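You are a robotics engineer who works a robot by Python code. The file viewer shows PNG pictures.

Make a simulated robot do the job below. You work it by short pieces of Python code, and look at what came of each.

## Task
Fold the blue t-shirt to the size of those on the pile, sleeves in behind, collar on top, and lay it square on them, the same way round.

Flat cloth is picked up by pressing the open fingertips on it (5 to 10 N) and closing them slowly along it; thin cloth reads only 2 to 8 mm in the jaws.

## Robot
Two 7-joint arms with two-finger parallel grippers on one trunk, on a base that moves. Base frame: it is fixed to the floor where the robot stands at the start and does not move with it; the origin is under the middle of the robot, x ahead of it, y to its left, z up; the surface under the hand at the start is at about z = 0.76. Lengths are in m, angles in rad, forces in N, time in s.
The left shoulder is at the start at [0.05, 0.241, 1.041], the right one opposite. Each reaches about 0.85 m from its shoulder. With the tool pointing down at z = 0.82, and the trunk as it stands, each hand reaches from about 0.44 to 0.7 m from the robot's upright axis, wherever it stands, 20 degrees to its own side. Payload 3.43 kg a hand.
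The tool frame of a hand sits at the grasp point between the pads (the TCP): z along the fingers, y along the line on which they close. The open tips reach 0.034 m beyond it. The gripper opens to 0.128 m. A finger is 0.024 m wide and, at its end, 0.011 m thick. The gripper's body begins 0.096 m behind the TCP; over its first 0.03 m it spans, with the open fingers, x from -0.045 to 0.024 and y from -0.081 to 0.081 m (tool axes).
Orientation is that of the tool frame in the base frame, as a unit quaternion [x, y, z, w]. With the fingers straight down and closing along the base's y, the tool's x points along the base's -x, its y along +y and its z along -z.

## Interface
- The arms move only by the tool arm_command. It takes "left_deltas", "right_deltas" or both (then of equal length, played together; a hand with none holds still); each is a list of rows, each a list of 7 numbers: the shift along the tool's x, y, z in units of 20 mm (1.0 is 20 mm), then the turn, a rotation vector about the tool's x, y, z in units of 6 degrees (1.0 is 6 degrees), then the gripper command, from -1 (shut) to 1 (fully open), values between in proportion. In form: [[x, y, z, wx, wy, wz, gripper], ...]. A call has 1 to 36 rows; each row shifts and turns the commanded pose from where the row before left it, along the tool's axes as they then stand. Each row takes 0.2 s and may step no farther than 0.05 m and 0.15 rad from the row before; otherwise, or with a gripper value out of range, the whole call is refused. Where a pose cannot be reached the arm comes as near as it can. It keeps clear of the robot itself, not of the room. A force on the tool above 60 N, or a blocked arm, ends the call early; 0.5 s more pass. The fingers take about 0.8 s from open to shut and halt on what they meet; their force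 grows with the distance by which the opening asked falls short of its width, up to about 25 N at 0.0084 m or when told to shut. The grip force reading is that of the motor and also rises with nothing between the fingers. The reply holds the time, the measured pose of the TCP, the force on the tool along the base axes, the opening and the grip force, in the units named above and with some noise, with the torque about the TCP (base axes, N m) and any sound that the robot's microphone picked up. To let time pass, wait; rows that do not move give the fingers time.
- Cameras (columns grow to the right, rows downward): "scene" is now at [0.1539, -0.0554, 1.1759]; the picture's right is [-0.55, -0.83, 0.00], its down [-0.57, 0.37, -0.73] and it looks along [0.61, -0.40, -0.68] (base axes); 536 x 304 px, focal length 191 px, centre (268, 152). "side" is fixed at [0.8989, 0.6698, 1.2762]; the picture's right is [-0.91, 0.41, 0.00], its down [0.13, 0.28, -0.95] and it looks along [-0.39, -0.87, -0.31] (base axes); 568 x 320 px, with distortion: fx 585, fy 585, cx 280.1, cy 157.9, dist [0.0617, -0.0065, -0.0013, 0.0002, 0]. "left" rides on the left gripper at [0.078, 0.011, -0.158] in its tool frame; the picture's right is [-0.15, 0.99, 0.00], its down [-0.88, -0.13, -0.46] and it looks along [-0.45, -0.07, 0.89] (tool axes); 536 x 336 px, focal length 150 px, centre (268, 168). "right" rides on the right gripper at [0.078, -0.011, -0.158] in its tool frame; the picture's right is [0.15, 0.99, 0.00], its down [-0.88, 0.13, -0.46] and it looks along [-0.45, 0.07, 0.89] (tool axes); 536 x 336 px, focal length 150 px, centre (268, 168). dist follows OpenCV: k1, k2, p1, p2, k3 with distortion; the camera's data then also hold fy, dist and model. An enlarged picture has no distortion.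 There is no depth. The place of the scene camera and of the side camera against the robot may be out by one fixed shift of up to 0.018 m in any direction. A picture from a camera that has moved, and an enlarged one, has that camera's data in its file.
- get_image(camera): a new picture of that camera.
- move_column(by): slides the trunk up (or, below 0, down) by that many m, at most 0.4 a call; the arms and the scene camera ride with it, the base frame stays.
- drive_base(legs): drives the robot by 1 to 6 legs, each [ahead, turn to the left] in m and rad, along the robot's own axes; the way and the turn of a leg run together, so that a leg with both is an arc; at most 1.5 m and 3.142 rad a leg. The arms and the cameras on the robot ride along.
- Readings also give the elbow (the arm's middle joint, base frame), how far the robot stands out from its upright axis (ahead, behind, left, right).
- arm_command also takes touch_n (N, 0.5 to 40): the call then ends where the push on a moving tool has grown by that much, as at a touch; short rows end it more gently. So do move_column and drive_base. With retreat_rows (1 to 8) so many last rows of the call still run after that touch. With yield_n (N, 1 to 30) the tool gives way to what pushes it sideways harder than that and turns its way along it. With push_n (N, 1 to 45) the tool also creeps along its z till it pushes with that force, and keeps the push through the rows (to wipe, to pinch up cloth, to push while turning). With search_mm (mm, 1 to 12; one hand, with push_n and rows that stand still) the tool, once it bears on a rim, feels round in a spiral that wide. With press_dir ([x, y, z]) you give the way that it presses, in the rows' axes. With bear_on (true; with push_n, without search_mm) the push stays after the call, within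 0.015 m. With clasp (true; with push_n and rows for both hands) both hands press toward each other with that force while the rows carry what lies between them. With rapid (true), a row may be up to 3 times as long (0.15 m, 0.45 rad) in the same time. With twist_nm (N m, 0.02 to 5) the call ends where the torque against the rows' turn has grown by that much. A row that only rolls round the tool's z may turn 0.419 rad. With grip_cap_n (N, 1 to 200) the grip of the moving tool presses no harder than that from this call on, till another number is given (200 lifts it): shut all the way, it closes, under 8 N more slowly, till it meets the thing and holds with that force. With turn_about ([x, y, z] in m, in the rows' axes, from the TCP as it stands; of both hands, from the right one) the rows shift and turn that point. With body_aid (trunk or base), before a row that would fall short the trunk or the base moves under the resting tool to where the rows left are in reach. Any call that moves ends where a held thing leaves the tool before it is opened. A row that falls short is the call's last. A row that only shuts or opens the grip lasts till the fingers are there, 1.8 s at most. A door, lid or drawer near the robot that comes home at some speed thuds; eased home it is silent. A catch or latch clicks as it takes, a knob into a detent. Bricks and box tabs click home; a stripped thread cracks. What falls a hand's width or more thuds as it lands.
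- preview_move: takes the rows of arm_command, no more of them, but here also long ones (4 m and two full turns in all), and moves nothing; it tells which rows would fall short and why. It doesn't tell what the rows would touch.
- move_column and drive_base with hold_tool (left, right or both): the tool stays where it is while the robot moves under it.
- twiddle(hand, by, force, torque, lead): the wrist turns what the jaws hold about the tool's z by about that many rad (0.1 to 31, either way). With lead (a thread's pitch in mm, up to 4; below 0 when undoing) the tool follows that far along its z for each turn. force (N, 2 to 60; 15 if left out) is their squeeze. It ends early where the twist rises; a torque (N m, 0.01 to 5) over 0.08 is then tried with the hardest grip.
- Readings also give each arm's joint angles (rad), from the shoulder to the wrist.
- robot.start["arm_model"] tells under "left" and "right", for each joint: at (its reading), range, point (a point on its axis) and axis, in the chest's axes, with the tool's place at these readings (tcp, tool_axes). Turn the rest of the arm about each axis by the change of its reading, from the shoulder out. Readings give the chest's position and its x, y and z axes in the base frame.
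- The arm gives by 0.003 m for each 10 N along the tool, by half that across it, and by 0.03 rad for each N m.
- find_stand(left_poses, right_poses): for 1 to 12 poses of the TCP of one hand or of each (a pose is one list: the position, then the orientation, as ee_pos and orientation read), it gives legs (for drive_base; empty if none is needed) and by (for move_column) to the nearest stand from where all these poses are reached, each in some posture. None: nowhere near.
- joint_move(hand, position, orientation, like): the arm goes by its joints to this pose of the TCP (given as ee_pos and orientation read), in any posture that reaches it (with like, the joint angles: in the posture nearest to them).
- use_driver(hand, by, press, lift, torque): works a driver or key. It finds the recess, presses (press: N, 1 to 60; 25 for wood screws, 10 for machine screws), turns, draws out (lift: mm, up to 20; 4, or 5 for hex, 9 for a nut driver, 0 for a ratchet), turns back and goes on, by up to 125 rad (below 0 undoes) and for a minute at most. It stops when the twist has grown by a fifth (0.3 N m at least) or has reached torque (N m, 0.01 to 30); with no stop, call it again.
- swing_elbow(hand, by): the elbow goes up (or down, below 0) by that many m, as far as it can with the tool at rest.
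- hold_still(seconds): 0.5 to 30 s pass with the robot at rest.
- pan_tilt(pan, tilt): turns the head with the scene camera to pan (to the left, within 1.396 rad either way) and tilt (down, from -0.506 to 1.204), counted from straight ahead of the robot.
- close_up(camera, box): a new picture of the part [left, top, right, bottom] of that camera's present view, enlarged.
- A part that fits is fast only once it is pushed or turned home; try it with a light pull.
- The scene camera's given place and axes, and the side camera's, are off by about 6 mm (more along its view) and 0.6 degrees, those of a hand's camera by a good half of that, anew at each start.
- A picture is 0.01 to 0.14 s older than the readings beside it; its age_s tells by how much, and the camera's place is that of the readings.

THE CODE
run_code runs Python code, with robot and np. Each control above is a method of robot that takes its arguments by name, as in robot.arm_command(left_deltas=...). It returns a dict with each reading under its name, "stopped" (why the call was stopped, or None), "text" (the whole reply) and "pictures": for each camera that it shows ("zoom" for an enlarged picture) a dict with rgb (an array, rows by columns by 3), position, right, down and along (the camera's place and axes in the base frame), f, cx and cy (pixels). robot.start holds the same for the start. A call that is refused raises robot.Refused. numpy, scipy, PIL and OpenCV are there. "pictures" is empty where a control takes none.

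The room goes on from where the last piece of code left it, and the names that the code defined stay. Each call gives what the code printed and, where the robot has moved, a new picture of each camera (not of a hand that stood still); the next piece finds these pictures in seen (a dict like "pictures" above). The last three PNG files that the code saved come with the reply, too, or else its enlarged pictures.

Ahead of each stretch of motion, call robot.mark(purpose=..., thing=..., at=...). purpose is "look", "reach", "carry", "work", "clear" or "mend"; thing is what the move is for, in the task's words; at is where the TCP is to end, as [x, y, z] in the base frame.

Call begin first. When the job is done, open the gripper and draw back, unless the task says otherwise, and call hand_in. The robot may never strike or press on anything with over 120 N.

Request:
begin()

```text
The code runs in /workdir/runs/start0.
time: 0.0
left_ee_pos: [0.3714, -0.0328, 1.0455]
left_orientation: [0.0, 1.0, 0.0, 0.0]
left_wrist_force: [0.0, 0.0, 0.0]
left_ft_torque: [0.0, 0.0, 0.0]
left_finger_gap: 0.1281
left_finger_force: 0.1
left_joint angles: [2.246, 0.105, -1.613, 1.435, 2.234, -1.688, 1.356]
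left_elbow: [0.293, 0.253, 1.234]
right_ee_pos: [0.327, -0.4411, 1.0375]
right_orientation: [-0.001, 1.0, 0.0, 0.0]
right_wrist_force: [0.0, 0.0, 0.0]
right_ft_torque: [0.0, 0.0, 0.0]
right_finger_gap: 0.1281
right_finger_force: 0.0
right_joint angles: [0.108, 1.991, 0.326, 1.789, -1.042, 1.871, -2.794]
right_elbow: [0.055, -0.521, 1.175]
trunk travel left (down, up): [-0.212, 0.189]
robot x, y, heading: [-0.0013, 0.0022, 0.005]
stands out: [0.42, 0.28, 0.31, 0.59]
chest position: [-0.0, -0.0, 1.0412]
chest axes: [[1.0, 0.0, 0.0], [0.0, 1.0, 0.0], [0.0, 0.0, 1.0]]
head pan, tilt: [-0.585, 0.747]
at 0 s; pictures: scene, right, left, side
```

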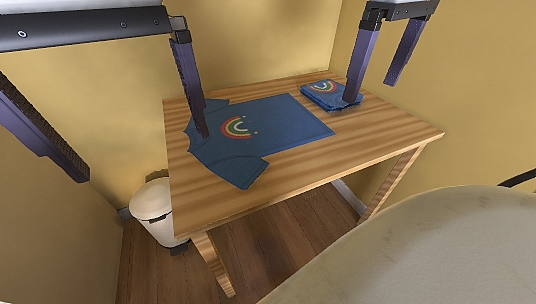

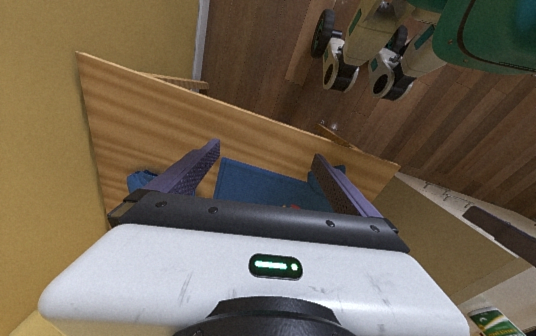

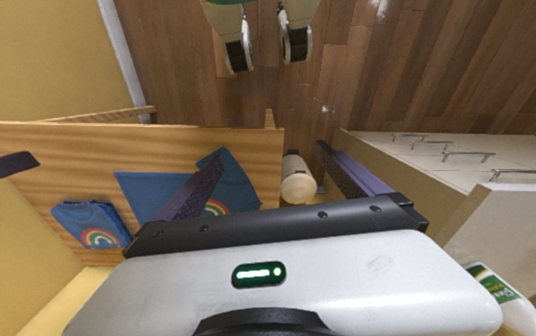

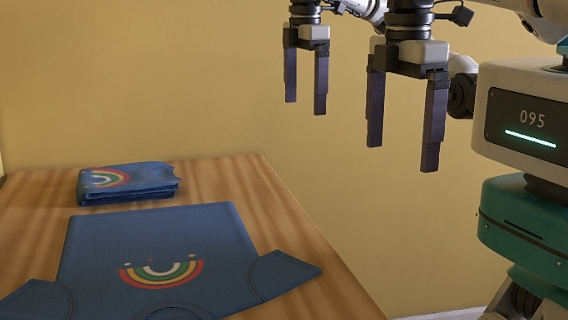

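```python
import numpy as np, json
from PIL import Image
print(robot.start.keys())
for k,v in robot.start['pictures'].items():
    print(k,{a:b for a,b in v.items() if a!='rgb'}, v['rgb'].shape)
print(robot.start['arm_model'])
z1=robot.close_up(camera='scene',box=[170,60,370,200])
z2=robot.close_up(camera='side',box=[0,140,330,320])
z3=robot.close_up(camera='scene',box=[285,65,375,120])
for z in (z1,z2,z3):
    v=z['pictures']['zoom']; print({a:b for a,b in v.items() if a!='rgb'}, v['rgb'].shape)
```

```text
dict_keys(['stopped', 'text', 'time', 'left_ee_pos', 'left_orientation', 'left_wrist_force', 'left_ft_torque', 'left_finger_gap', 'left_finger_force', 'left_joint angles', 'left_elbow', 'right_ee_pos', 'right_orientation', 'right_wrist_force', 'right_ft_torque', 'right_finger_gap', 'right_finger_force', 'right_joint angles', 'right_elbow', 'trunk travel left (down, up)', 'robot x, y, heading', 'stands out', 'chest position', 'chest axes', 'head pan, tilt', 'pictures', 'arm_model'])
scene {'position': array([ 0.1539, -0.0554,  1.1759]), 'right': array([-0.5515, -0.8342,  0.    ]), 'down': array([-0.5664,  0.3744, -0.7342]), 'along': array([ 0.6125, -0.4049, -0.679 ]), 'f': 190.8, 'cx': 268.0, 'cy': 152.0, 'age_s': 0.053} (304, 536, 3)
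right {'position': array([ 0.2485, -0.4511,  1.1958]), 'right': array([-1.486e-01,  9.888e-01, -8.000e-04]), 'down': array([0.8813, 0.1329, 0.4535]), 'along': array([ 0.4485,  0.0667, -0.8913]), 'f': 150.5, 'cx': 268.0, 'cy': 168.0, 'age_s': 0.036} (336, 536, 3)
left {'position': array([ 0.2935, -0.0211,  1.2045]), 'right': array([ 0.1451,  0.9894, -0.001 ]), 'down': array([ 0.8819, -0.1289,  0.4534]), 'along': array([ 0.4485, -0.0667, -0.8913]), 'f': 150.5, 'cx': 268.0, 'cy': 168.0, 'age_s': 0.026} (336, 536, 3)
side {'position': array([0.8989, 0.6698, 1.2762]), 'right': array([-0.9106,  0.4132,  0.    ]), 'down': array([ 0.1269,  0.2796, -0.9517]), 'along': array([-0.3933, -0.8666, -0.3071]), 'f': 585.0, 'cx': 280.1, 'cy': 157.9, 'fy': 585.0, 'dist': array([ 0.0617, -0.0065, -0.0013,  0.0002,  0.    ]), 'model': 'radial', 'age_s': 0.128} (320, 568, 3)
{'left': {'at': [2.24554, 0.1042, -1.61251, 1.43501, 2.23367, -1.68773, 1.35664], 'range': [[-1.15192, 2.96706], [-0.40143, 2.56563], [-2.56563, 2.56563], [0.03491, 2.51327], [-2.86234, 2.86234], [-2.00713, 2.00713], [-3.00197, 3.00197]], 'point': [[0.05, 0.1767, 0.0], [0.05, 0.2411, 0.0], [0.1222, 0.2508, 0.0578], [0.2929, 0.2535, 0.1932], [0.3283, 0.1651, 0.2166], [0.3714, -0.0329, 0.2403], [0.3714, -0.0329, 0.1853]], 'axis': [[0.0, -1.0, 0.0], [-0.6247, 0.0, 0.7809], [-0.7766, -0.1039, -0.6213], [0.6207, 0.0416, -0.7829], [-0.2114, 0.9705, -0.1161], [-0.9771, -0.2128, 0.0001], [0.0002, -0.0005, 1.0]], 'slides': [False, False, False, False, False, False, False], 'tcp': [0.3714, -0.0328, 0.0043], 'tool_axes': [[-1.0, -0.0003, 0.0002], [-0.0003, 1.0, 0.0005], [-0.0002, 0.0005, -1.0]]}, 'right': {'at': [0.10804, 1.99142, 0.32725, 1.78896, -1.04249, 1.87187, -2.79497], 'range': [[-1.15192, 2.96706], [-0.40143, 2.56563], [-2.56563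, 2.56563], [0.03491, 2.51327], [-2.86234, 2.86234], [-2.00713, 2.00713], [-3.00197, 3.00197]], 'point': [[0.05, -0.1768, 0.0], [0.05, -0.2412, 0.0], [0.0459, -0.326, 0.0378], [0.0546, -0.5215, 0.1337], [0.1438, -0.5075, 0.1718], [0.327, -0.4411, 0.2323], [0.327, -0.4411, 0.1773]], 'axis': [[0.0, -1.0, 0.0], [-0.9942, 0.0, -0.1078], [-0.044, -0.9128, 0.406], [-0.4127, 0.3867, 0.8247], [0.8978, 0.3256, 0.2966], [-0.341, 0.9401, -0.0001], [0.0001, -0.0001, -1.0]], 'slides': [False, False, False, False, False, False, False], 'tcp': [0.327, -0.4411, -0.0037], 'tool_axes': [[-1.0, -0.0012, -0.0001], [-0.0012, 1.0, -0.0001], [0.0001, -0.0001, -1.0]]}}
{'position': array([ 0.1539, -0.0554,  1.1759]), 'right': array([-0.5515, -0.8342,  0.    ]), 'down': array([-0.5664,  0.3744, -0.7342]), 'along': array([ 0.6125, -0.4049, -0.679 ]), 'f': 414.3, 'cx': 263.7, 'cy': 199.8, 'age_s': 0.053} (304, 536, 3)
{'position': array([0.8989, 0.6698, 1.2762]), 'right': array([-0.9106,  0.4132,  0.    ]), 'down': array([ 0.1269,  0.2796, -0.9517]), 'along': array([-0.3933, -0.8666, -0.3071]), 'f': 1018.4, 'cx': 481.0, 'cy': 35.2, 'age_s': 0.128} (319, 568, 3)
{'position': array([ 0.1539, -0.0554,  1.1759]), 'right': array([-0.5515, -0.8342,  0.    ]), 'down': array([-0.5664,  0.3744, -0.7342]), 'along': array([ 0.6125, -0.4049, -0.679 ]), 'f': 1054.7, 'cx': -74.7, 'cy': 480.9, 'age_s': 0.053} (304, 536, 3)
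at 0 s; pictures: 002_zoom.png, 003_zoom.png, 004_zoom.png
```

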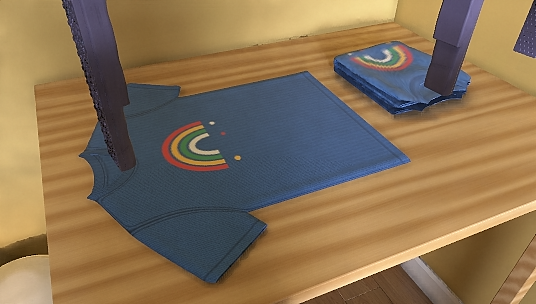

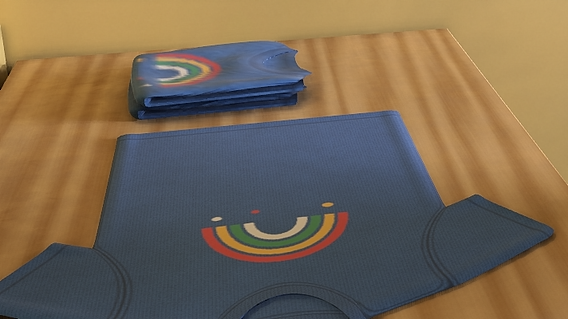

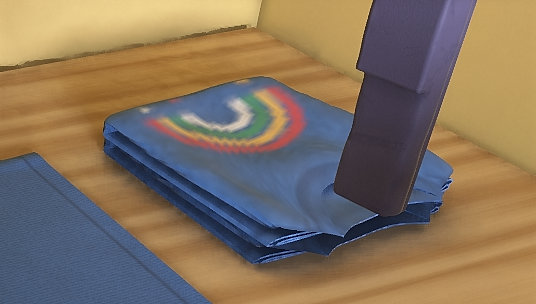

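```python
import cv2
def ray(p,u,v):
    d=p['along']+p['right']*(u-p['cx'])/p['f']+p['down']*(v-p['cy'])/p.get('fy',p['f'])
    return d/np.linalg.norm(d)
def hit(p,u,v,z=0.76):
    d=ray(p,u,v); t=(z-p['position'][2])/d[2]; return p['position']+t*d
def proj(p,P):
    P=np.asarray(P,float)-p['position']
    x=P@p['right'];y=P@p['down'];z=P@p['along']
    x=x/z;y=y/z
    if 'dist' in p:
        k1,k2,p1,p2,k3=p['dist'];r2=x*x+y*y
        s=1+k1*r2+k2*r2*r2+k3*r2**3
        x,y=x*s+2*p1*x*y+p2*(r2+2*x*x), y*s+p1*(r2+2*y*y)+2*p2*x*y
    return np.stack([p['cx']+p['f']*x,p['cy']+p.get('fy',p['f'])*y],-1),z
def tri(obs):
    A=np.zeros((3,3));b=np.zeros(3)
    for p,u,v in obs:
        d=ray(p,u,v);M=np.eye(3)-np.outer(d,d);A+=M;b+=M@p['position']
    X=np.linalg.solve(A,b)
    return X,[np.linalg.norm(np.cross(X-p['position'],ray(p,u,v))) for p,u,v in obs]
def plan(ps,z=0.76,xr=(0.3,1.05),yr=(-0.95,0.15),res=0.001,grid=True):
    # picture: up = +x, left = +y
    if isinstance(ps,dict): ps=[ps]
    xs=np.arange(xr[1],xr[0],-res); ys=np.arange(yr[1],yr[0],-res)
    X,Y=np.meshgrid(xs,ys,indexing='ij')
    P=np.stack([X,Y,np.full_like(X,z)],-1)
    out=np.zeros(X.shape+(3,),np.uint8)
    for p in ps:
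        uv,d=proj(p,P)
        h,w=p['rgb'].shape[:2]
        ok=(d>0)&(uv[...,0]>=0)&(uv[...,0]<=w-1)&(uv[...,1]>=0)&(uv[...,1]<=h-1)
        im=cv2.remap(np.ascontiguousarray(p['rgb']),(uv[...,0]-0.5).astype(np.float32),(uv[...,1]-0.5).astype(np.float32),cv2.INTER_CUBIC,borderMode=cv2.BORDER_REPLICATE)
        out[ok]=im[ok]
    if grid:
        ov=out.copy()
        for x in np.arange(np.ceil(xr[0]/0.05)*0.05,xr[1],0.05):
            r=int(round((xr[1]-x)/res)); cv2.line(ov,(0,r),(out.shape[1],r),(255,255,255),1)
        for y in np.arange(np.ceil(yr[0]/0.05)*0.05,yr[1],0.05):
            c=int(round((yr[1]-y)/res)); cv2.line(ov,(c,0),(c,out.shape[0]),(255,255,255),1)
        out=cv2.addWeighted(out,0.78,ov,0.22,0)
        for x in np.arange(np.ceil(xr[0]/0.05)*0.05,xr[1],0.05):
            r=int(round((xr[1]-x)/res)); cv2.putText(out,'%.2f'%x,(2,r-2),0,0.38,(255,255,0),1)
        for y in np.arange(np.ceil(yr[0]/0.05)*0.05,yr[1],0.05):
            c=int(round((yr[1]-y)/res)); cv2.putText(out,'%.2f'%y,(c-16,12),0,0.38,(255,255,0),1)
    return out
def save(a,n): Image.fromarray(a).save(n)
def zoom(cam,box): return robot.close_up(camera=cam,box=box)['pictures']['zoom']
S0=robot.start['pictures']
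sc=[S0['scene']]+[zoom('scene',[x,y,x+90,y+51]) for x in (165,235,305) for y in (70,110,150)]
sd=[S0['side']]+[zoom('side',[x,y,x+160,y+90]) for x in (0,100,200) for y in (145,230)]
save(plan(sc),'p_scene.png'); save(plan(sd),'p_side.png'); save(plan(S0['left']),'p_left.png')
```

```text
at 0 s; pictures: p_scene.png, p_side.png, p_left.png
```

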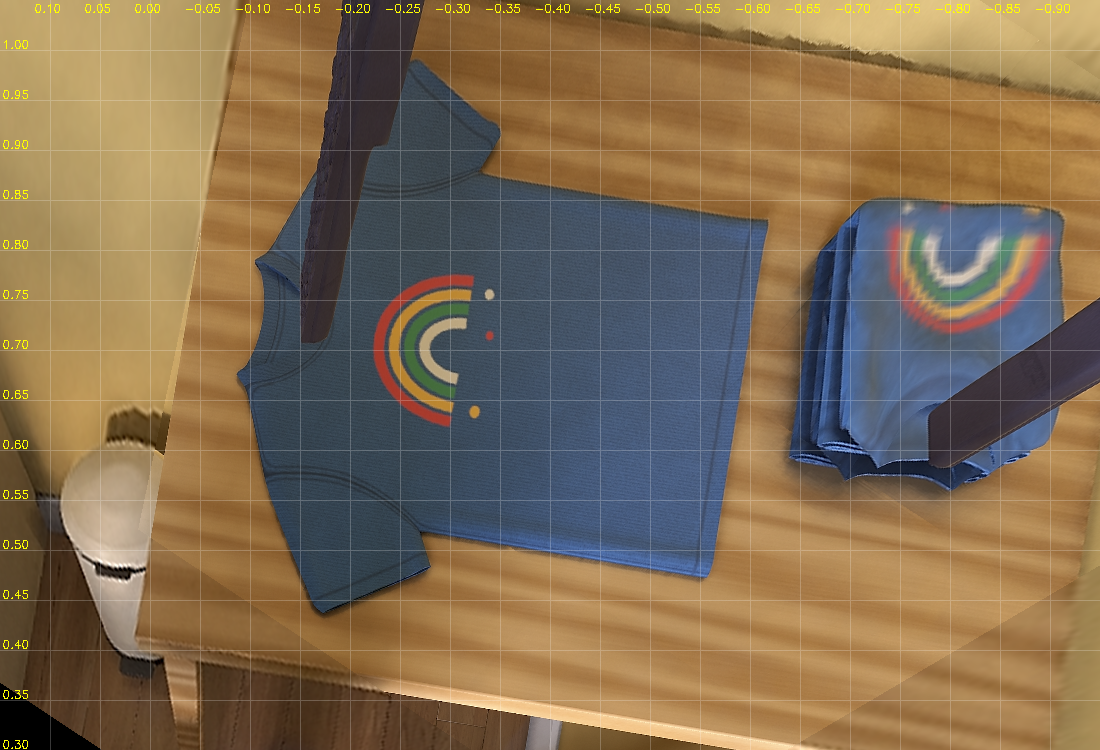

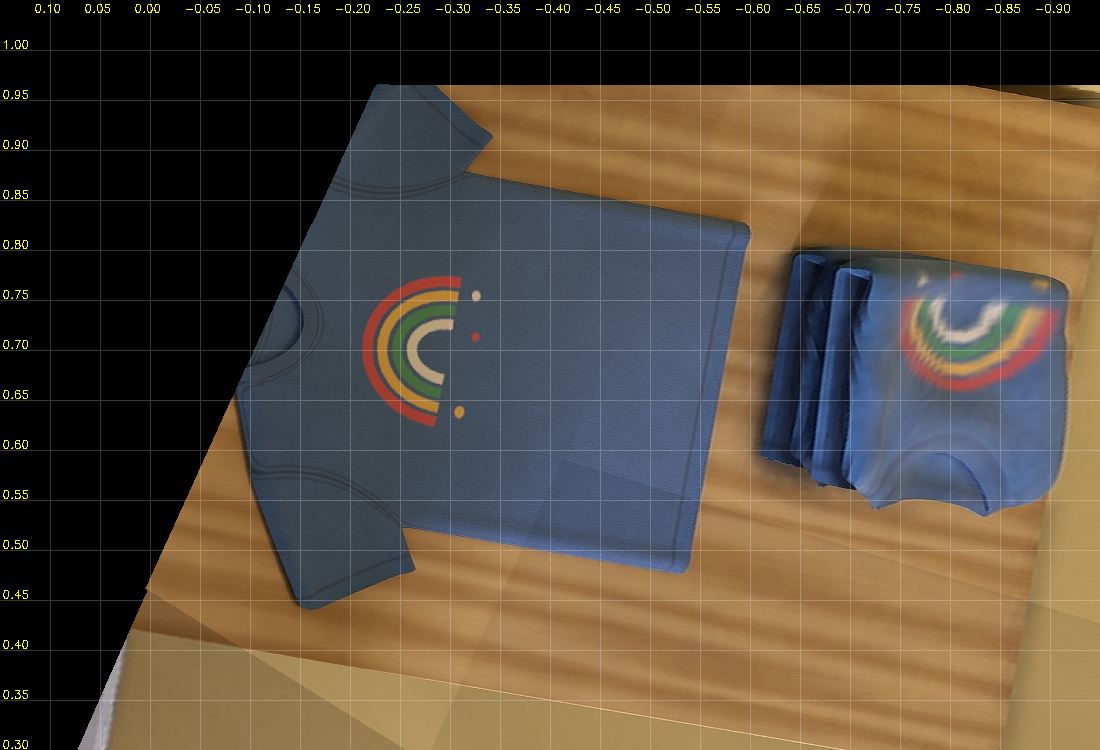

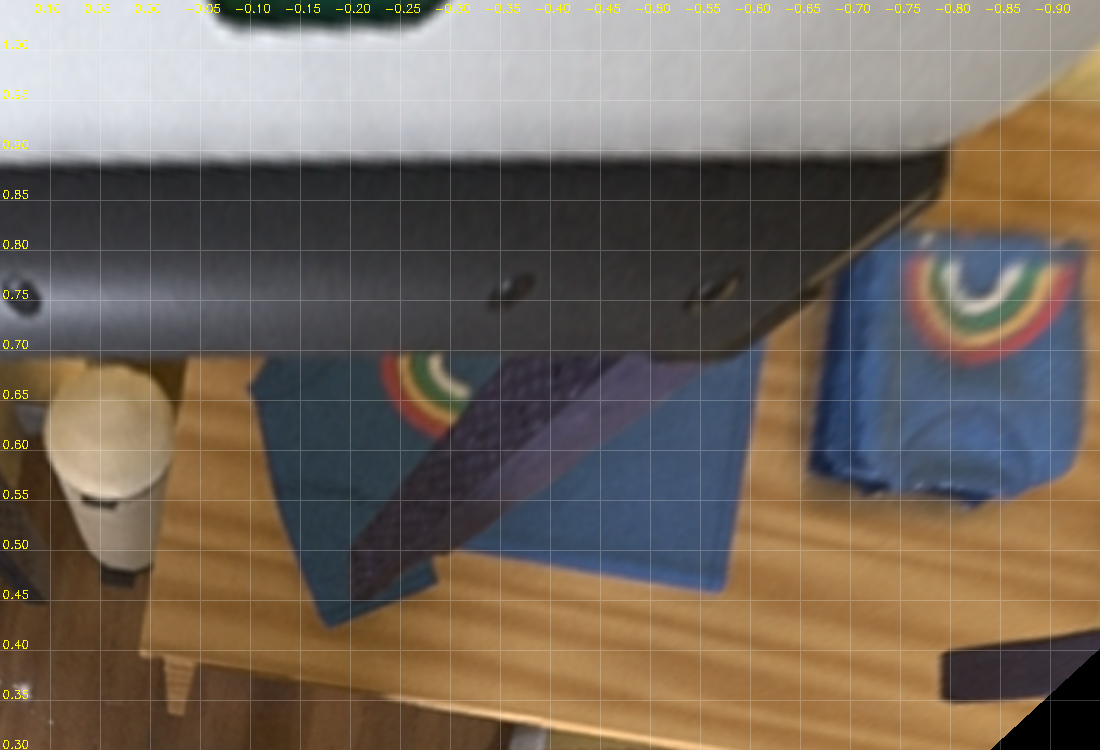

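```python
zp_side=zoom('side',[65,150,195,223])
zp_left=zoom('left',[35,185,155,260])
zb=zoom('right',[280,0,536,160])
```

```text
at 0 s; pictures: 020_zoom.png, 021_zoom.png, 022_zoom.png
```

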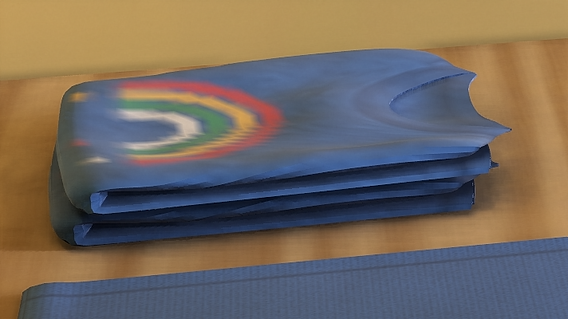

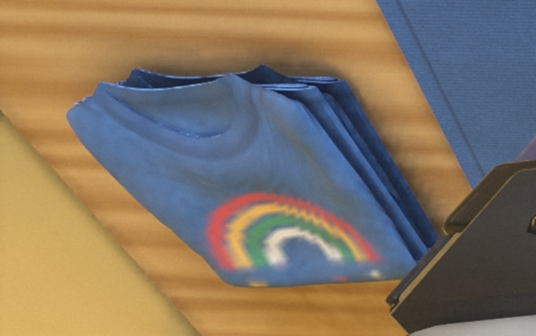

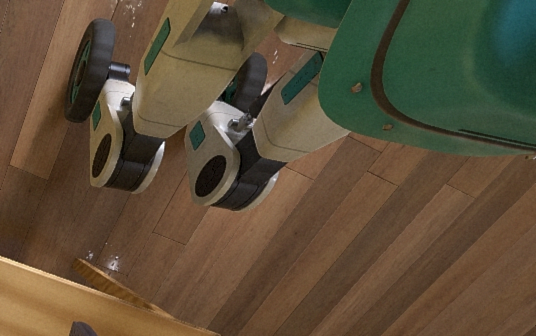

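```python
Z1=z1['pictures']['zoom'];Z2=z2['pictures']['zoom'];Z3=z3['pictures']['zoom']
print('flat')
for n,o in dict(white=[(Z1,212,123),(Z2,217,219)],red=[(Z1,224,133),(Z2,256,212)],yel=[(Z1,237.5,157.5),(Z2,327.5,205)],hemfar=[(Z1,307,71),(Z2,118,137)],hemnear=[(Z1,411,161),(Z2,397,110)],slv=[(Z1,267,225),(Z2,476,194)]).items():
    X,e=tri(o);print(n,X.round(4),np.round(e,4))
print('pile')
for n,o in dict(white=[(zp_side,97,160),(zp_left,376,273),(Z3,145,110)],neckL=[(zp_side,512,130),(zp_left,228,73),(Z3,341,236)],neckR=[(zp_side,476,74),(zp_left,101,82)],redapex=[(zp_side,272,122),(zp_left,271,198)]).items():
    X,e=tri(o);print(n,X.round(4),np.round(e,4))
    if len(o)==3: X,e=tri([o[0],o[2]]);print('  side+scene',X.round(4),np.round(e,4))
a=plan(sd+[zp_side],z=0.805,xr=(0.5,0.9),yr=(-0.92,-0.52),res=0.001)
b=plan(sc+[Z3],z=0.805,xr=(0.5,0.9),yr=(-0.92,-0.52),res=0.001)
c=plan([zp_left],z=0.805,xr=(0.5,0.9),yr=(-0.92,-0.52),res=0.001)
save(np.hstack([a,b,c]),'pile.png')
save(plan([S0['scene']],xr=(0.0,1.3),yr=(-1.2,0.3),res=0.0015),'room.png')
save(plan([S0['right']],xr=(0.0,1.3),yr=(-1.2,0.3),res=0.0015),'room2.png')
```

```text
flat
white [ 0.7539 -0.3368  0.7579] [0.0036 0.0036]
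red [ 0.7123 -0.3384  0.7573] [0.0045 0.0045]
yel [ 0.6372 -0.3216  0.7573] [0.0043 0.0043]
hemfar [ 0.827  -0.6149  0.7565] [0.0042 0.0042]
hemnear [ 0.4717 -0.5543  0.7568] [0.0048 0.0048]
slv [ 0.4796 -0.2749  0.7592] [0.0046 0.0046]
pile
white [ 0.7756 -0.7032  0.7929] [0.0077 0.013  0.0103]
  side+scene [ 0.7783 -0.6913  0.7939] [0.0047 0.0047]
neckL [ 0.5494 -0.6914  0.7824] [0.0099 0.0148 0.0109]
  side+scene [ 0.5544 -0.6794  0.7825] [0.006 0.006]
neckR [ 0.5383 -0.8268  0.7696] [0.0076 0.0076]
redapex [ 0.6741 -0.7657  0.7774] [0.0067 0.0067]
at 0 s; pictures: pile.png, room.png, room2.png
```

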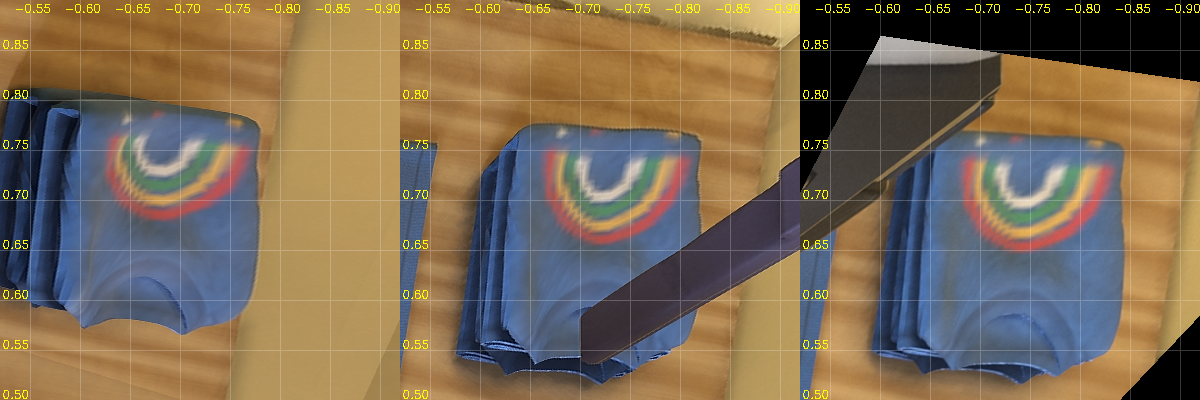

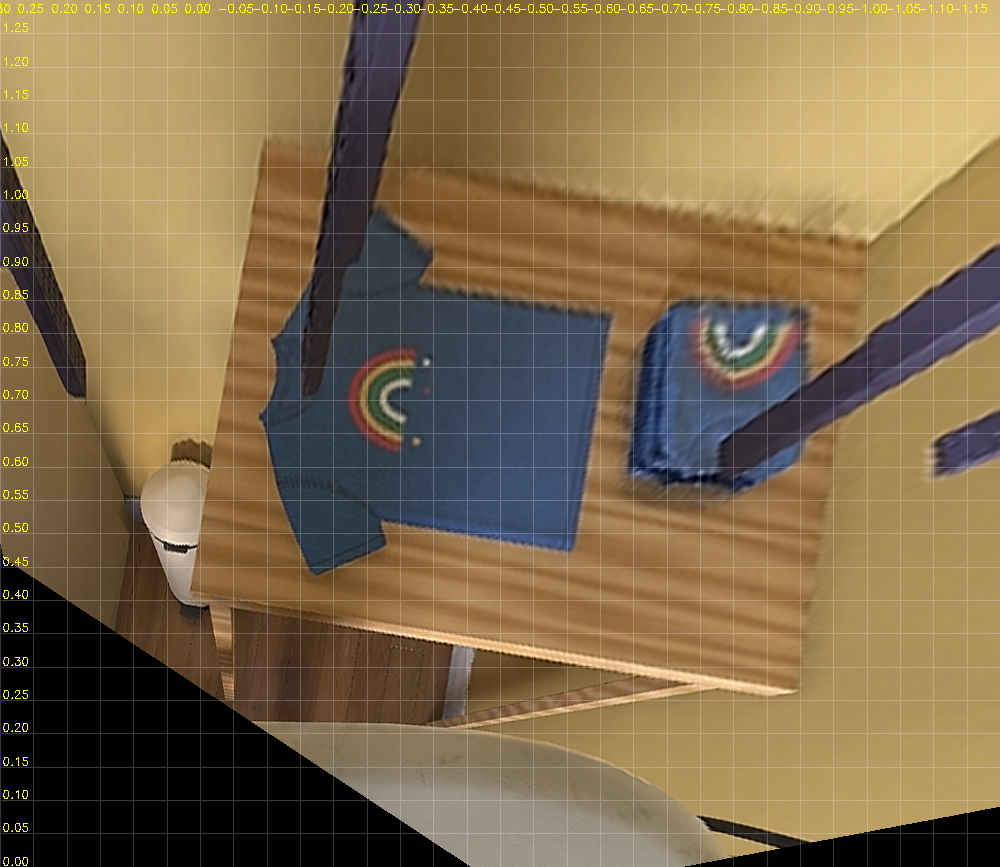

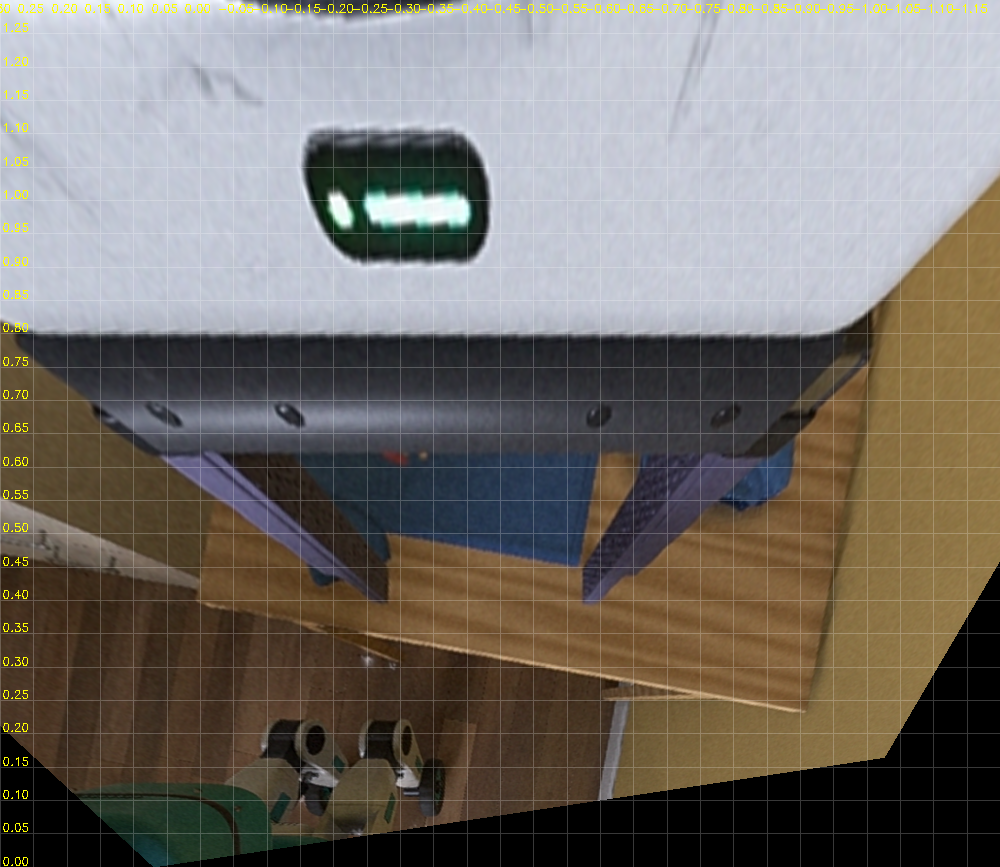

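```python
from scipy.spatial.transform import Rotation as Rot
from scipy.optimize import least_squares
AM=robot.start['arm_model']
def fk(h,q):
    m=AM[h];R=np.eye(3);t=np.zeros(3);pts=[]
    for i in range(7):
        p=np.array(m['point'][i]);a=np.array(m['axis'][i]);a=a/np.linalg.norm(a)
        pts.append(R@p+t)
        Ri=Rot.from_rotvec(a*(q[i]-m['at'][i])).as_matrix()
        t=R@(p-Ri@p)+t;R=R@Ri
    return R@np.array(m['tcp'])+t,R@np.array(m['tool_axes']).T,np.array(pts)
for h in('left','right'):
    p,R,pts=fk(h,AM[h]['at']);print(h,p,np.linalg.norm(pts[3]-pts[1]),np.linalg.norm(pts[5]-pts[3]))
    p,R,pts=fk(h,[0]*7);print(p.round(3),R.round(2),pts.round(3))
# wall foot from right cam, hip from side cam
for uv in [(203,5),(199,50),(196,80),(209,5),(206,50)]:
    print('wall',hit(S0['right'],*uv,z=0.0).round(3),hit(S0['right'],*uv,z=0.08).round(3))
p=S0['side']
for uv in [(483,182),(477,232),(520,275),(480,62),(473,150),(510,285),(490,318)]:
    d=ray(p,*uv)
    print(uv,[(p['position']+d*(y-p['position'][1])/d[1]).round(3) for y in(-0.12,0,0.12)])
r=robot.preview_move(right_deltas=[[-2,10,0,0,0,0,1]]);print(r)
zoom('left',[180,0,340,100]);
```

```text
left [ 0.3714 -0.0328  0.0043] 0.31061295851911913 0.3006752733431866
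[ 0.05   0.241 -0.846] [[-1.  0. -0.]
 [ 0.  1. -0.]
 [ 0. -0. -1.]] [[ 0.05   0.177  0.   ]
 [ 0.05   0.241  0.   ]
 [ 0.05   0.241 -0.093]
 [ 0.07   0.241 -0.31 ]
 [ 0.05   0.241 -0.406]
 [ 0.05   0.241 -0.61 ]
 [ 0.05   0.241 -0.665]]
right [ 0.327  -0.4411 -0.0037] 0.3105880551470066 0.3006457716316663
[ 0.05  -0.241 -0.846] [[-1.  0. -0.]
 [ 0.  1. -0.]
 [ 0. -0. -1.]] [[ 0.05  -0.177  0.   ]
 [ 0.05  -0.241  0.   ]
 [ 0.05  -0.241 -0.093]
 [ 0.07  -0.241 -0.31 ]
 [ 0.05  -0.241 -0.406]
 [ 0.05  -0.241 -0.61 ]
 [ 0.05  -0.241 -0.665]]
wall [-0.134 -0.887  0.   ] [-0.108 -0.858  0.08 ]
wall [ 0.081 -0.922  0.   ] [ 0.092 -0.89   0.08 ]
wall [ 0.253 -0.952  0.   ] [ 0.253 -0.918  0.08 ]
wall [-0.139 -0.853  0.   ] [-0.113 -0.826  0.08 ]
wall [ 0.075 -0.878  0.   ] [ 0.086 -0.849  0.08 ]
(483, 182) [array([ 0.118, -0.12 ,  0.892]), array([0.237, 0.   , 0.95 ]), array([0.355, 0.12 , 1.009])]
(477, 232) [array([ 0.119, -0.12 ,  0.788]), array([0.237, 0.   , 0.862]), array([0.356, 0.12 , 0.936])]
(520, 275) [array([-0.014, -0.12 ,  0.663]), array([0.124, 0.   , 0.756]), array([0.263, 0.12 , 0.85 ])]
(480, 62) [array([ 0.156, -0.12 ,  1.121]), array([0.269, 0.   , 1.145]), array([0.382, 0.12 , 1.168])]
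(473, 150) [array([ 0.151, -0.12 ,  0.96 ]), array([0.265, 0.   , 1.008]), array([0.378, 0.12 , 1.056])]
(510, 285) [array([ 0.011, -0.12 ,  0.645]), array([0.146, 0.   , 0.741]), array([0.281, 0.12 , 0.837])]
(490, 318) [array([ 0.056, -0.12 ,  0.578]), array([0.184, 0.   , 0.684]), array([0.312, 0.12 , 0.79 ])]
{'stopped': None, 'text': 'every row is in reach', 'every row is in reach': '', 'pictures': {}}
at 0 s; pictures: scene, side, 024_zoom.png
```

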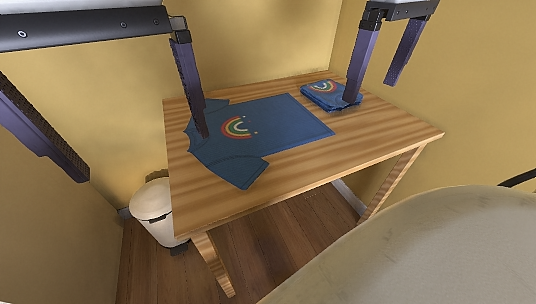

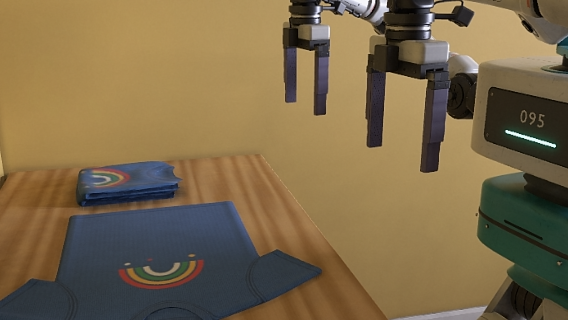

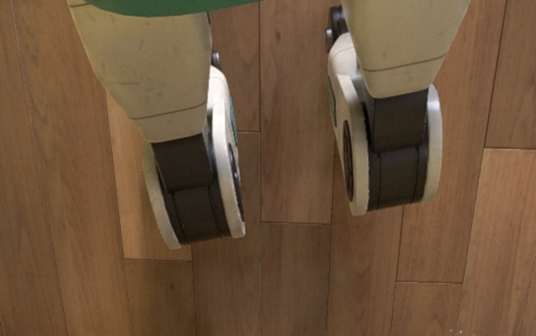

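```python
PHI=np.radians(-9.5)
RT=Rot.from_euler('z',PHI).as_matrix()
def T2B(p): return RT@np.asarray(p,float)
def B2T(p): return RT.T@np.asarray(p,float)
D0=np.diag([-1.,1,-1])
def oriT(yaw,tu=0,tv=0,frame=0):
    # table frame; yaw from default; tu>0 fingers point to +U ; tv>0 fingers point to +V; frame rotates everything
    return (Rot.from_euler('z',frame,degrees=True)*Rot.from_euler('y',-tu,degrees=True)*Rot.from_euler('x',tv,degrees=True)*Rot.from_euler('z',yaw,degrees=True)).as_matrix()@D0
LIM={h:np.array(AM[h]['range']) for h in AM}
def jac(h,q):
    m=AM[h];R=np.eye(3);t=np.zeros(3);pts=[];ax=[]
    for i in range(7):
        p=np.array(m['point'][i]);a=np.array(m['axis'][i]);a=a/np.linalg.norm(a)
        pts.append(R@p+t);ax.append(R@a)
        th=q[i]-m['at'][i];K=np.array([[0,-a[2],a[1]],[a[2],0,-a[0]],[-a[1],a[0],0]])
        Ri=np.eye(3)+np.sin(th)*K+(1-np.cos(th))*K@K
        t=R@(p-Ri@p)+t;R=R@Ri
    P=R@np.array(m['tcp'])+t;pts=np.array(pts);ax=np.array(ax)
    return P,R@np.array(m['tool_axes']).T,pts,np.vstack([np.cross(ax,P-pts).T,ax.T])
def ik(h,P,R,q0,it=60):
    q=np.array(q0,float)
    for k in range(it):
        p,r,pts,J=jac(h,q)
        e=np.r_[P-p,Rot.from_matrix(R@r.T).as_rotvec()]
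        if np.linalg.norm(e)<3e-4: return q,True,pts
        Jw=J.copy()
        for _ in range(2):
            dq=Jw.T@np.linalg.solve(Jw@Jw.T+1e-4*np.eye(6),e)
            bad=((q+dq<LIM[h][:,0]+0.03)&(dq<0))|((q+dq>LIM[h][:,1]-0.03)&(dq>0))
            if not bad.any():break
            Jw[:,bad]=0
        dq*=min(1,0.4/max(1e-9,np.abs(dq).max()))
        q=np.clip(q+dq,LIM[h][:,0]+0.03,LIM[h][:,1]-0.03)
    return q,False,pts
def toChest(stand,P,R):
    U,V,hd,z=stand;Rc=Rot.from_euler('z',hd,degrees=True).as_matrix()
    return Rc.T@(np.asarray(P)-[U,V,z]),Rc.T@R,Rc
rng=np.random.default_rng(0)
def sols(h,stand,P,R,n=25):
    p,r,Rc=toChest(stand,P,R);out=[]
    for i in range(n):
        q,ok,pts=ik(h,p,r,rng.uniform(LIM[h][:,0],LIM[h][:,1]),it=40)
        if ok: out.append((q,Rc@pts[3]+[stand[0],stand[1],stand[3]]))
    return out
def tip2tcp(tip,R): return np.asarray(tip,float)-0.034*R[:,2]
poses=[('g1L','left',[0.645,-0.015,0.76],oriT(-90)),('g1R','right',[0.645,-0.445,0.76],oriT(90)),
('upL','left',[0.66,-0.015,1.16],oriT(-90,60)),('upR','right',[0.66,-0.445,1.16],oriT(90,60)),
('dnL','left',[0.60,-0.015,0.77],oriT(-90,40)),('dnR','right',[0.60,-0.445,0.77],oriT(90,40)),
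('g2L','left',[0.77,-0.23,0.76],oriT(-180,0)),('g2R','right',[0.62,-0.23,0.76],oriT(0,10)),
('plL','left',[0.90,-0.56,0.80],oriT(-90,20,-15)),('plR','right',[0.90,-0.71,0.80],oriT(90,20))]
for stand in [(0.24,-0.42,-5,1.12)]:
  for n,h,tip,R in poses:
    s=sols(h,stand,tip2tcp(tip,R),R)
    print(n,len(s))
    s.sort(key=lambda a:a[1][2])
    for q,e in s[::max(1,len(s)//5)]: print('    ',q.round(2),e.round(2))
```

```text
g1L 7
     [ 0.94 -0.33  1.19  1.91 -1.03 -1.88 -2.86] [ 0.55 -0.29  0.95]
     [ 0.94 -0.33  1.19  1.91  2.1   1.87  0.28] [ 0.55 -0.29  0.95]
     [ 0.1   1.16 -0.1   1.91  1.18 -1.71 -1.13] [0.37 0.1  1.  ]
     [ 0.65  1.45 -0.87  1.91 -1.74  1.4   2.1 ] [0.38 0.12 1.08]
     [-0.94  1.74  0.57  1.91 -1.6   1.19  2.12] [0.4  0.11 1.14]
     [-0.64  2.05  0.04  1.91  1.79 -0.86 -1.06] [0.44 0.08 1.22]
     [ 2.14  0.05  2.49  1.91 -2.09 -0.6  -2.87] [ 0.58 -0.18  1.27]
g1R 3
     [ 0.93  0.11 -1.12  1.64 -2.22  1.91  2.75] [ 0.52 -0.7   0.94]
     [ 0.98  0.14 -1.18  1.64 -2.16  1.86  2.78] [ 0.53 -0.71  0.95]
     [ 2.09 -0.2  -2.49  1.64  2.34 -0.67 -0.47] [ 0.54 -0.61  1.26]
upL 4
     [-0.    1.24  1.15  2.36  1.44 -1.78 -1.06] [0.34 0.11 1.04]
     [ 2.8   1.88 -1.72  2.36  1.49 -1.67 -1.04] [0.32 0.12 1.05]
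     [-0.54  1.27  1.59  2.36  1.51 -1.6  -1.04] [0.3  0.12 1.06]
     [ 2.2  -0.35  1.23  2.36  1.75  1.91 -0.28] [ 0.54 -0.29  1.3 ]
upR 4
     [ 2.37  0.24 -1.49  2.16  1.36 -1.65  0.28] [ 0.47 -0.74  1.34]
     [ 2.65  0.24 -1.71  2.16  1.5  -1.37  0.32] [ 0.41 -0.73  1.39]
     [ 2.7   0.23 -1.75  2.16  1.52 -1.32  0.32] [ 0.4  -0.73  1.4 ]
     [ 2.75  0.22 -1.79  2.16  1.55 -1.27  0.32] [ 0.38 -0.72  1.4 ]
dnL 5
     [ 1.6  -0.01  2.25  2.43 -0.61 -1.69  2.19] [ 0.62 -0.2   1.12]
     [ 1.64  0.03  2.27  2.43 -0.63 -1.66  2.14] [ 0.62 -0.19  1.13]
     [ 1.15  2.02 -1.97  2.43  0.16 -0.52 -0.24] [0.23 0.11 1.16]
     [ 0.48  1.98 -1.47  2.43 -0.24 -0.53  0.32] [0.29 0.11 1.21]
     [ 2.82  1.01  2.23  2.43  2.51  0.71 -2.18] [0.39 0.08 1.26]
dnR 4
     [-0.39 -0.29 -0.83  2.22  2.35  1.43  1.9 ] [ 0.18 -0.55  0.84]
     [-0.46 -0.35 -0.81  2.22 -0.83 -1.36 -1.31] [ 0.17 -0.54  0.86]
     [ 1.83 -0.22 -2.27  2.22  0.82 -1.38  1.02] [ 0.57 -0.61  1.19]
     [ 1.84 -0.22 -2.27  2.22  0.82 -1.38  1.02] [ 0.57 -0.61  1.19]
g2L 3
     [ 1.37  0.73 -1.56  1.52 -1.71  1.44  0.88] [ 0.57 -0.01  1.07]
     [ 1.46  0.73 -1.69  1.52  1.5  -1.37 -2.25] [ 0.57 -0.01  1.09]
     [ 1.66  0.69 -2.    1.52 -1.47  1.21  0.89] [ 0.58 -0.02  1.13]
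g2R 0
plL 3
     [ 1.36 -0.15 -1.36  0.65  1.16 -1.12 -0.73] [ 0.6  -0.27  1.06]
     [ 1.44 -0.14 -1.61  0.65  1.4  -1.04 -0.7 ] [ 0.61 -0.27  1.08]
     [ 1.65 -0.22 -2.26  0.65 -1.02  0.81  2.38] [ 0.6  -0.29  1.13]
plR 8
     [ 0.93  0.06 -0.12  1.07  0.15 -1.64 -1.58] [ 0.53 -0.7   0.95]
     [ 1.02  0.32 -0.61  1.07  0.62 -1.54 -1.32] [ 0.52 -0.77  0.98]
     [ 1.17  0.45 -0.99  1.07  0.93 -1.4  -1.18] [ 0.53 -0.81  1.02]
     [ 1.23  0.48 -1.13  1.07 -2.11  1.34  2.  ] [ 0.53 -0.82  1.03]
     [ 1.28  0.5  -1.23  1.07 -2.04  1.3   2.02] [ 0.53 -0.82  1.05]
     [ 1.62  0.5  -1.92  1.07  1.59 -1.   -1.04] [ 0.54 -0.82  1.13]
     [ 1.75  0.43 -2.21  1.07  1.83 -0.87 -1.07] [ 0.54 -0.8   1.16]
     [ 1.87 -0.33  2.51  1.07  1.07  0.75  0.94] [ 0.56 -0.6   1.19]
at 0 s; pictures: none, as the robot has not moved
```

```python
from scipy.spatial.transform import Slerp
ST=dict(robot.start)
def upd(r):
    for k,v in r.items():
        if k not in('pictures',): ST[k]=v
    return r
def cur(h): return np.array(ST[h+'_ee_pos'],float),Rot.from_quat(ST[h+'_orientation']).as_matrix()
def rows_from(p0,R0,poses):
    rows=[];p=np.array(p0);R=np.array(R0)
    for P,Q,g in poses:
        d=R.T@(np.asarray(P)-p);w=Rot.from_matrix(R.T@Q).as_rotvec()
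        rows.append([*(d/0.02),*(w/np.radians(6)),g]);p=np.asarray(P,float);R=Q
    return [[float(x) for x in r] for r in rows]
def sim(h,q,path,stand,center=0.05,verbose=True):
    q=np.array(q,float);p,R,_=fk(h,q);mid=LIM[h].mean(1);rg=LIM[h][:,1]-LIM[h][:,0]
    for n,tip,Q in path:
        P,Qc,Rc=toChest(stand,tip2tcp(tip,Q),Q)
        sl=Slerp([0,1],Rot.from_matrix([R,Qc]));allok=True
        for s in np.linspace(0,1,16)[1:]:
            _,_,_,J=jac(h,q);N=np.eye(7)-np.linalg.pinv(J)@J
            x=(q-mid)/(rg/2);q=q-N@(center*np.sign(x)*np.abs(x)**5*4)
            q,ok,pts=ik(h,p+(P-p)*s,sl(s).as_matrix(),q);allok&=ok
        p,R=P,Qc
        if verbose: print(h,n,allok,ok,q.round(2),(Rc@pts[3]+[stand[0],stand[1],stand[3]]).round(2))
    return q
stand=(0.19,-0.35,0,1.16)
for h,Vh in(('left',-0.015),('right',-0.445)):
  for yaw in(-90,90):
    print(h,yaw)
    path=[('pre',[0.645,Vh,1.0],oriT(yaw)),('g',[0.645,Vh,0.76],oriT(yaw)),('up',[0.63,Vh,1.13],oriT(yaw,10)),('far',[0.82,Vh,0.95],oriT(yaw,25)),('dn',[0.63,Vh,0.77],oriT(yaw,40))]
    if h=='left': path+=[('g2',[0.79,-0.24,0.76],oriT(yaw-90))]
    else: path+=[('g2',[0.64,-0.24,0.76],oriT(yaw-90))]
    q=sim(h,ST[h+'_joint angles'],path,stand)
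    sim(h,q,[('up',[0.72,-0.40 if h=='left' else -0.55,1.08],oriT(yaw-30,10)),('pl',[0.90,-0.56 if h=='left' else -0.71,0.80],oriT(yaw,28,-12 if h=='left' else 0))],(0.27,-0.38,-15,1.16))
```

```text
left -90
left pre True True [ 1.91  1.06 -1.67  1.71  1.76 -1.74 -0.91] [0.4  0.15 1.21]
left g True True [ 1.4   1.04 -1.76  1.69  1.44 -1.25 -0.89] [0.41 0.15 1.13]
left up True True [ 2.07  1.06 -1.44  1.73  1.81 -1.95 -0.85] [0.39 0.15 1.24]
left far True True [ 1.68  0.93 -1.63  1.48  1.4  -1.24 -0.98] [0.44 0.13 1.18]
left dn True True [ 1.02  1.41 -1.73  2.25  0.22 -0.84 -0.12] [0.3  0.19 1.12]
left g2 True True [ 1.37  0.15 -1.65  0.77  1.5  -1.35 -2.5 ] [ 0.54 -0.08  1.1 ]
left up True True [ 2.    0.48 -1.49  1.75  1.82 -1.77 -0.53] [ 0.66 -0.11  1.28]
left pl True True [ 1.42  0.1  -1.77  1.11  1.05 -1.01 -0.13] [ 0.68 -0.23  1.11]
left 90
left pre True True [ 2.1   1.04 -1.92  1.71  1.85 -1.65  2.21] [0.39 0.15 1.24]
left g True True [ 1.47  1.03 -1.85  1.69  1.47 -1.22  2.25] [0.41 0.15 1.14]
left up True True [ 2.1   1.07 -1.48  1.73  1.82 -1.94  2.29] [0.38 0.15 1.25]
left far True True [ 1.7   0.93 -1.65  1.48  1.4  -1.23  2.17] [0.44 0.13 1.18]
left dn True True [ 0.57  1.41 -1.26  2.25  0.25 -0.86  2.93] [0.28 0.19 1.11]
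left g2 True True [ 1.27  0.15 -1.4   0.77  1.28 -1.45  0.62] [ 0.54 -0.08  1.07]
left up True True [ 1.9   0.46 -1.36  1.75  1.75 -1.86  2.63] [ 0.67 -0.11  1.26]
left pl True True [ 1.32  0.11 -1.6   1.11  0.93 -1.1   2.95] [ 0.67 -0.23  1.08]
right -90
right pre False False [-1.12  2.54  1.36  1.79 -1.2   1.53 -0.43] [ 0.48 -0.75  1.27]
right g False False [-1.    2.53  0.69  2.04 -1.33  0.9  -0.43] [ 0.47 -0.76  1.29]
right up False False [-1.06  2.53  1.71  1.69 -1.26  1.78 -0.27] [ 0.43 -0.75  1.35]
right far False False [-1.03  2.54  1.03  1.76 -1.58  1.07 -0.43] [ 0.47 -0.75  1.29]
right dn False False [-1.02  2.48  0.56  2.47 -2.61  1.06  0.58] [ 0.46 -0.77  1.28]
right g2 False False [-0.95  2.53  0.92  2.33 -1.38  0.97  1.5 ] [ 0.46 -0.76  1.3 ]
right up False False [-1.12  2.54  1.54  1.81 -1.29  1.57 -0.02] [ 0.44 -0.84  1.28]
right pl False False [-1.03  2.53  0.61  1.7  -1.54  0.53 -0.79] [ 0.44 -0.85  1.28]
right 90
right pre False False [-1.07  2.54  1.38  2.05 -1.22  1.35 -2.97] [ 0.47 -0.75  1.29]
right g False False [-1.    2.54  0.61  2.43 -1.8   0.82 -2.96] [ 0.47 -0.76  1.29]
right up False False [-1.12  2.49  1.92  2.25 -1.09  1.81 -2.97] [ 0.47 -0.76  1.28]
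right far False False [-1.12  2.54  0.88  2.21 -2.08  1.02 -2.89] [ 0.48 -0.75  1.27]
right dn False False [-0.92  2.53  0.5   2.48 -2.58  1.01 -2.51] [ 0.46 -0.76  1.3 ]
right g2 False False [-0.92  2.53  0.9   2.34 -1.37  0.95 -1.65] [ 0.46 -0.76  1.31]
right up False False [-1.12  2.54  1.56  1.99 -1.28  1.54 -2.96] [ 0.44 -0.84  1.28]
right pl False False [-1.12  2.54  0.48  1.79 -2.58  0.39 -2.97] [ 0.45 -0.85  1.26]
at 0 s; pictures: none, as the robot has not moved
```

```python
stand=(0.19,-0.35,0,1.19)
P,Q,Rc=toChest(stand,[0.635,-0.445,0.98],oriT(-90))
for q0 in([1.6,0.4,-1.7,1.8,-1.5,1.4,-0.3],[1.3,0.3,-1.4,1.8,-1.8,1.6,-0.3]):
    qR,ok,pts=ik('right',P,Q,q0);print(ok,qR.round(2),pts[3].round(2))
qR,ok,pts=ik('right',P,Q,[1.6,0.4,-1.7,1.8,-1.5,1.4,-0.3])
for s in np.linspace(0,1,7):
    q=np.array(ST['right_joint angles'])*(1-s)+qR*s;p,R,pts=fk('right',q);print(p.round(2),R[:,2].round(2),pts[3].round(2))
for h,Vh,q in(('left',-0.015,ST['left_joint angles']),('right',-0.445,qR)):
    yaw=-90
    path=[('pre',[0.645,Vh,0.95],oriT(yaw)),('g',[0.645,Vh,0.76],oriT(yaw)),('up',[0.63,Vh,1.13],oriT(yaw,20)),('far',[0.82,Vh,0.95],oriT(yaw,30)),('dn',[0.63,Vh,0.77],oriT(yaw,40))]
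    if h=='left': path+=[('g2',[0.79,-0.24,0.76],oriT(yaw-90))]
    else: path+=[('g2',[0.64,-0.24,0.76],oriT(yaw-90,10))]
    q=sim(h,q,path,stand)
    sim(h,q,[('up',[0.72,-0.40 if h=='left' else -0.55,1.08],oriT(yaw-30,10)),('pl',[0.90,-0.56 if h=='left' else -0.71,0.80],oriT(yaw,25,-12 if h=='left' else 0))],(0.27,-0.38,-15,1.19))
def drive_sim(legs,s0):
    U,V,hd=s0;out=[(U,V,hd)]
    for a,t in legs:
        for i in range(20):
            hd+=t/40;U+=a/20*np.cos(hd);V+=a/20*np.sin(hd);hd+=t/40;out.append((U,V,hd))
    return np.array(out)
legs=[[0,np.radians(-86)],[0.235,0],[0.185,np.radians(76.5)]]
o=drive_sim(legs,(0,0,-PHI));print(o[-1])
for n,pt in dict(rhand=(0.53,-0.14),relb=(0.25,-0.53),rsh=(0.05,-0.33)).items():
    print(n,(o[:,1]+pt[0]*np.sin(o[:,2])+pt[1]*np.cos(o[:,2])).min())
```

```text
True [ 1.72  0.5  -1.67  1.75 -1.45  1.52 -0.33] [ 0.33 -0.37  0.04]
True [ 1.43  0.48 -1.31  1.75 -1.66  1.78 -0.33] [ 0.33 -0.37 -0.03]
[ 0.33 -0.44 -0.  ] [-0.  0. -1.] [ 0.05 -0.52  0.13]
[ 0.34 -0.45 -0.07] [ 0.03  0.22 -0.98] [ 0.05 -0.55  0.06]
[ 0.37 -0.41 -0.14] [ 0.01  0.39 -0.92] [ 0.08 -0.55 -0.01]
[ 0.41 -0.32 -0.18] [-0.05  0.47 -0.88] [ 0.15 -0.53 -0.06]
[ 0.43 -0.22 -0.2 ] [-0.12  0.43 -0.9 ] [ 0.22 -0.49 -0.06]
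[ 0.44 -0.14 -0.2 ] [-0.13  0.26 -0.96] [ 0.29 -0.44 -0.02]
[ 0.44 -0.1  -0.21] [ 0.  0. -1.] [ 0.33 -0.37  0.04]
left pre True True [ 1.76  1.09 -1.72  1.77  1.66 -1.57 -0.9 ] [0.4  0.16 1.22]
left g True True [ 1.31  1.01 -1.73  1.64  1.4  -1.21 -0.9 ] [0.41 0.14 1.14]
left up True True [ 1.93  1.22 -1.31  1.98  1.68 -1.81 -0.79] [0.36 0.18 1.24]
left far True True [ 1.53  0.99 -1.54  1.59  1.23 -1.15 -0.9 ] [0.43 0.14 1.18]
left dn True True [ 0.86  1.36 -1.64  2.18  0.12 -0.82 -0.07] [0.3  0.19 1.13]
left g2 True True [ 1.31  0.11 -1.64  0.69  1.47 -1.31 -2.54] [ 0.54 -0.09  1.11]
left up True True [ 1.91  0.49 -1.47  1.81  1.75 -1.75 -0.5 ] [ 0.67 -0.11  1.29]
left pl True True [ 1.35  0.07 -1.72  1.    1.07 -0.99 -0.22] [ 0.67 -0.24  1.12]
right pre True True [ 1.77  0.48 -1.73  1.7  -1.41  1.49 -0.37] [ 0.52 -0.72  1.24]
right g True True [ 1.41  0.42 -1.86  1.57 -1.73  1.22 -0.37] [ 0.53 -0.7   1.14]
right up True True [ 2.11  0.54 -1.53  1.91 -1.37  1.65 -0.19] [ 0.48 -0.73  1.33]
right far True True [ 1.74  0.41 -1.82  1.53 -1.91  1.18 -0.34] [ 0.53 -0.7   1.23]
right dn True True [ 1.44  0.37 -2.25  2.1  -2.77  1.38  0.61] [ 0.53 -0.69  1.14]
right g2 True True [ 1.2  -0.14 -1.65  1.21 -2.08  1.39  1.42] [ 0.52 -0.53  1.08]
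right up True True [ 1.89  0.37 -1.49  1.61 -1.41  1.66 -0.05] [ 0.5  -0.79  1.29]
right pl True True [ 1.38  0.38 -1.73  0.99 -1.8   0.88 -1.11] [ 0.51 -0.79  1.13]
[ 1.89614724e-01 -3.34739257e-01 -1.29063427e-15]
rhand -0.794806583287112
relb -0.9097449994564721
rsh -0.667224806887035
at 0 s; pictures: none, as the robot has not moved
```

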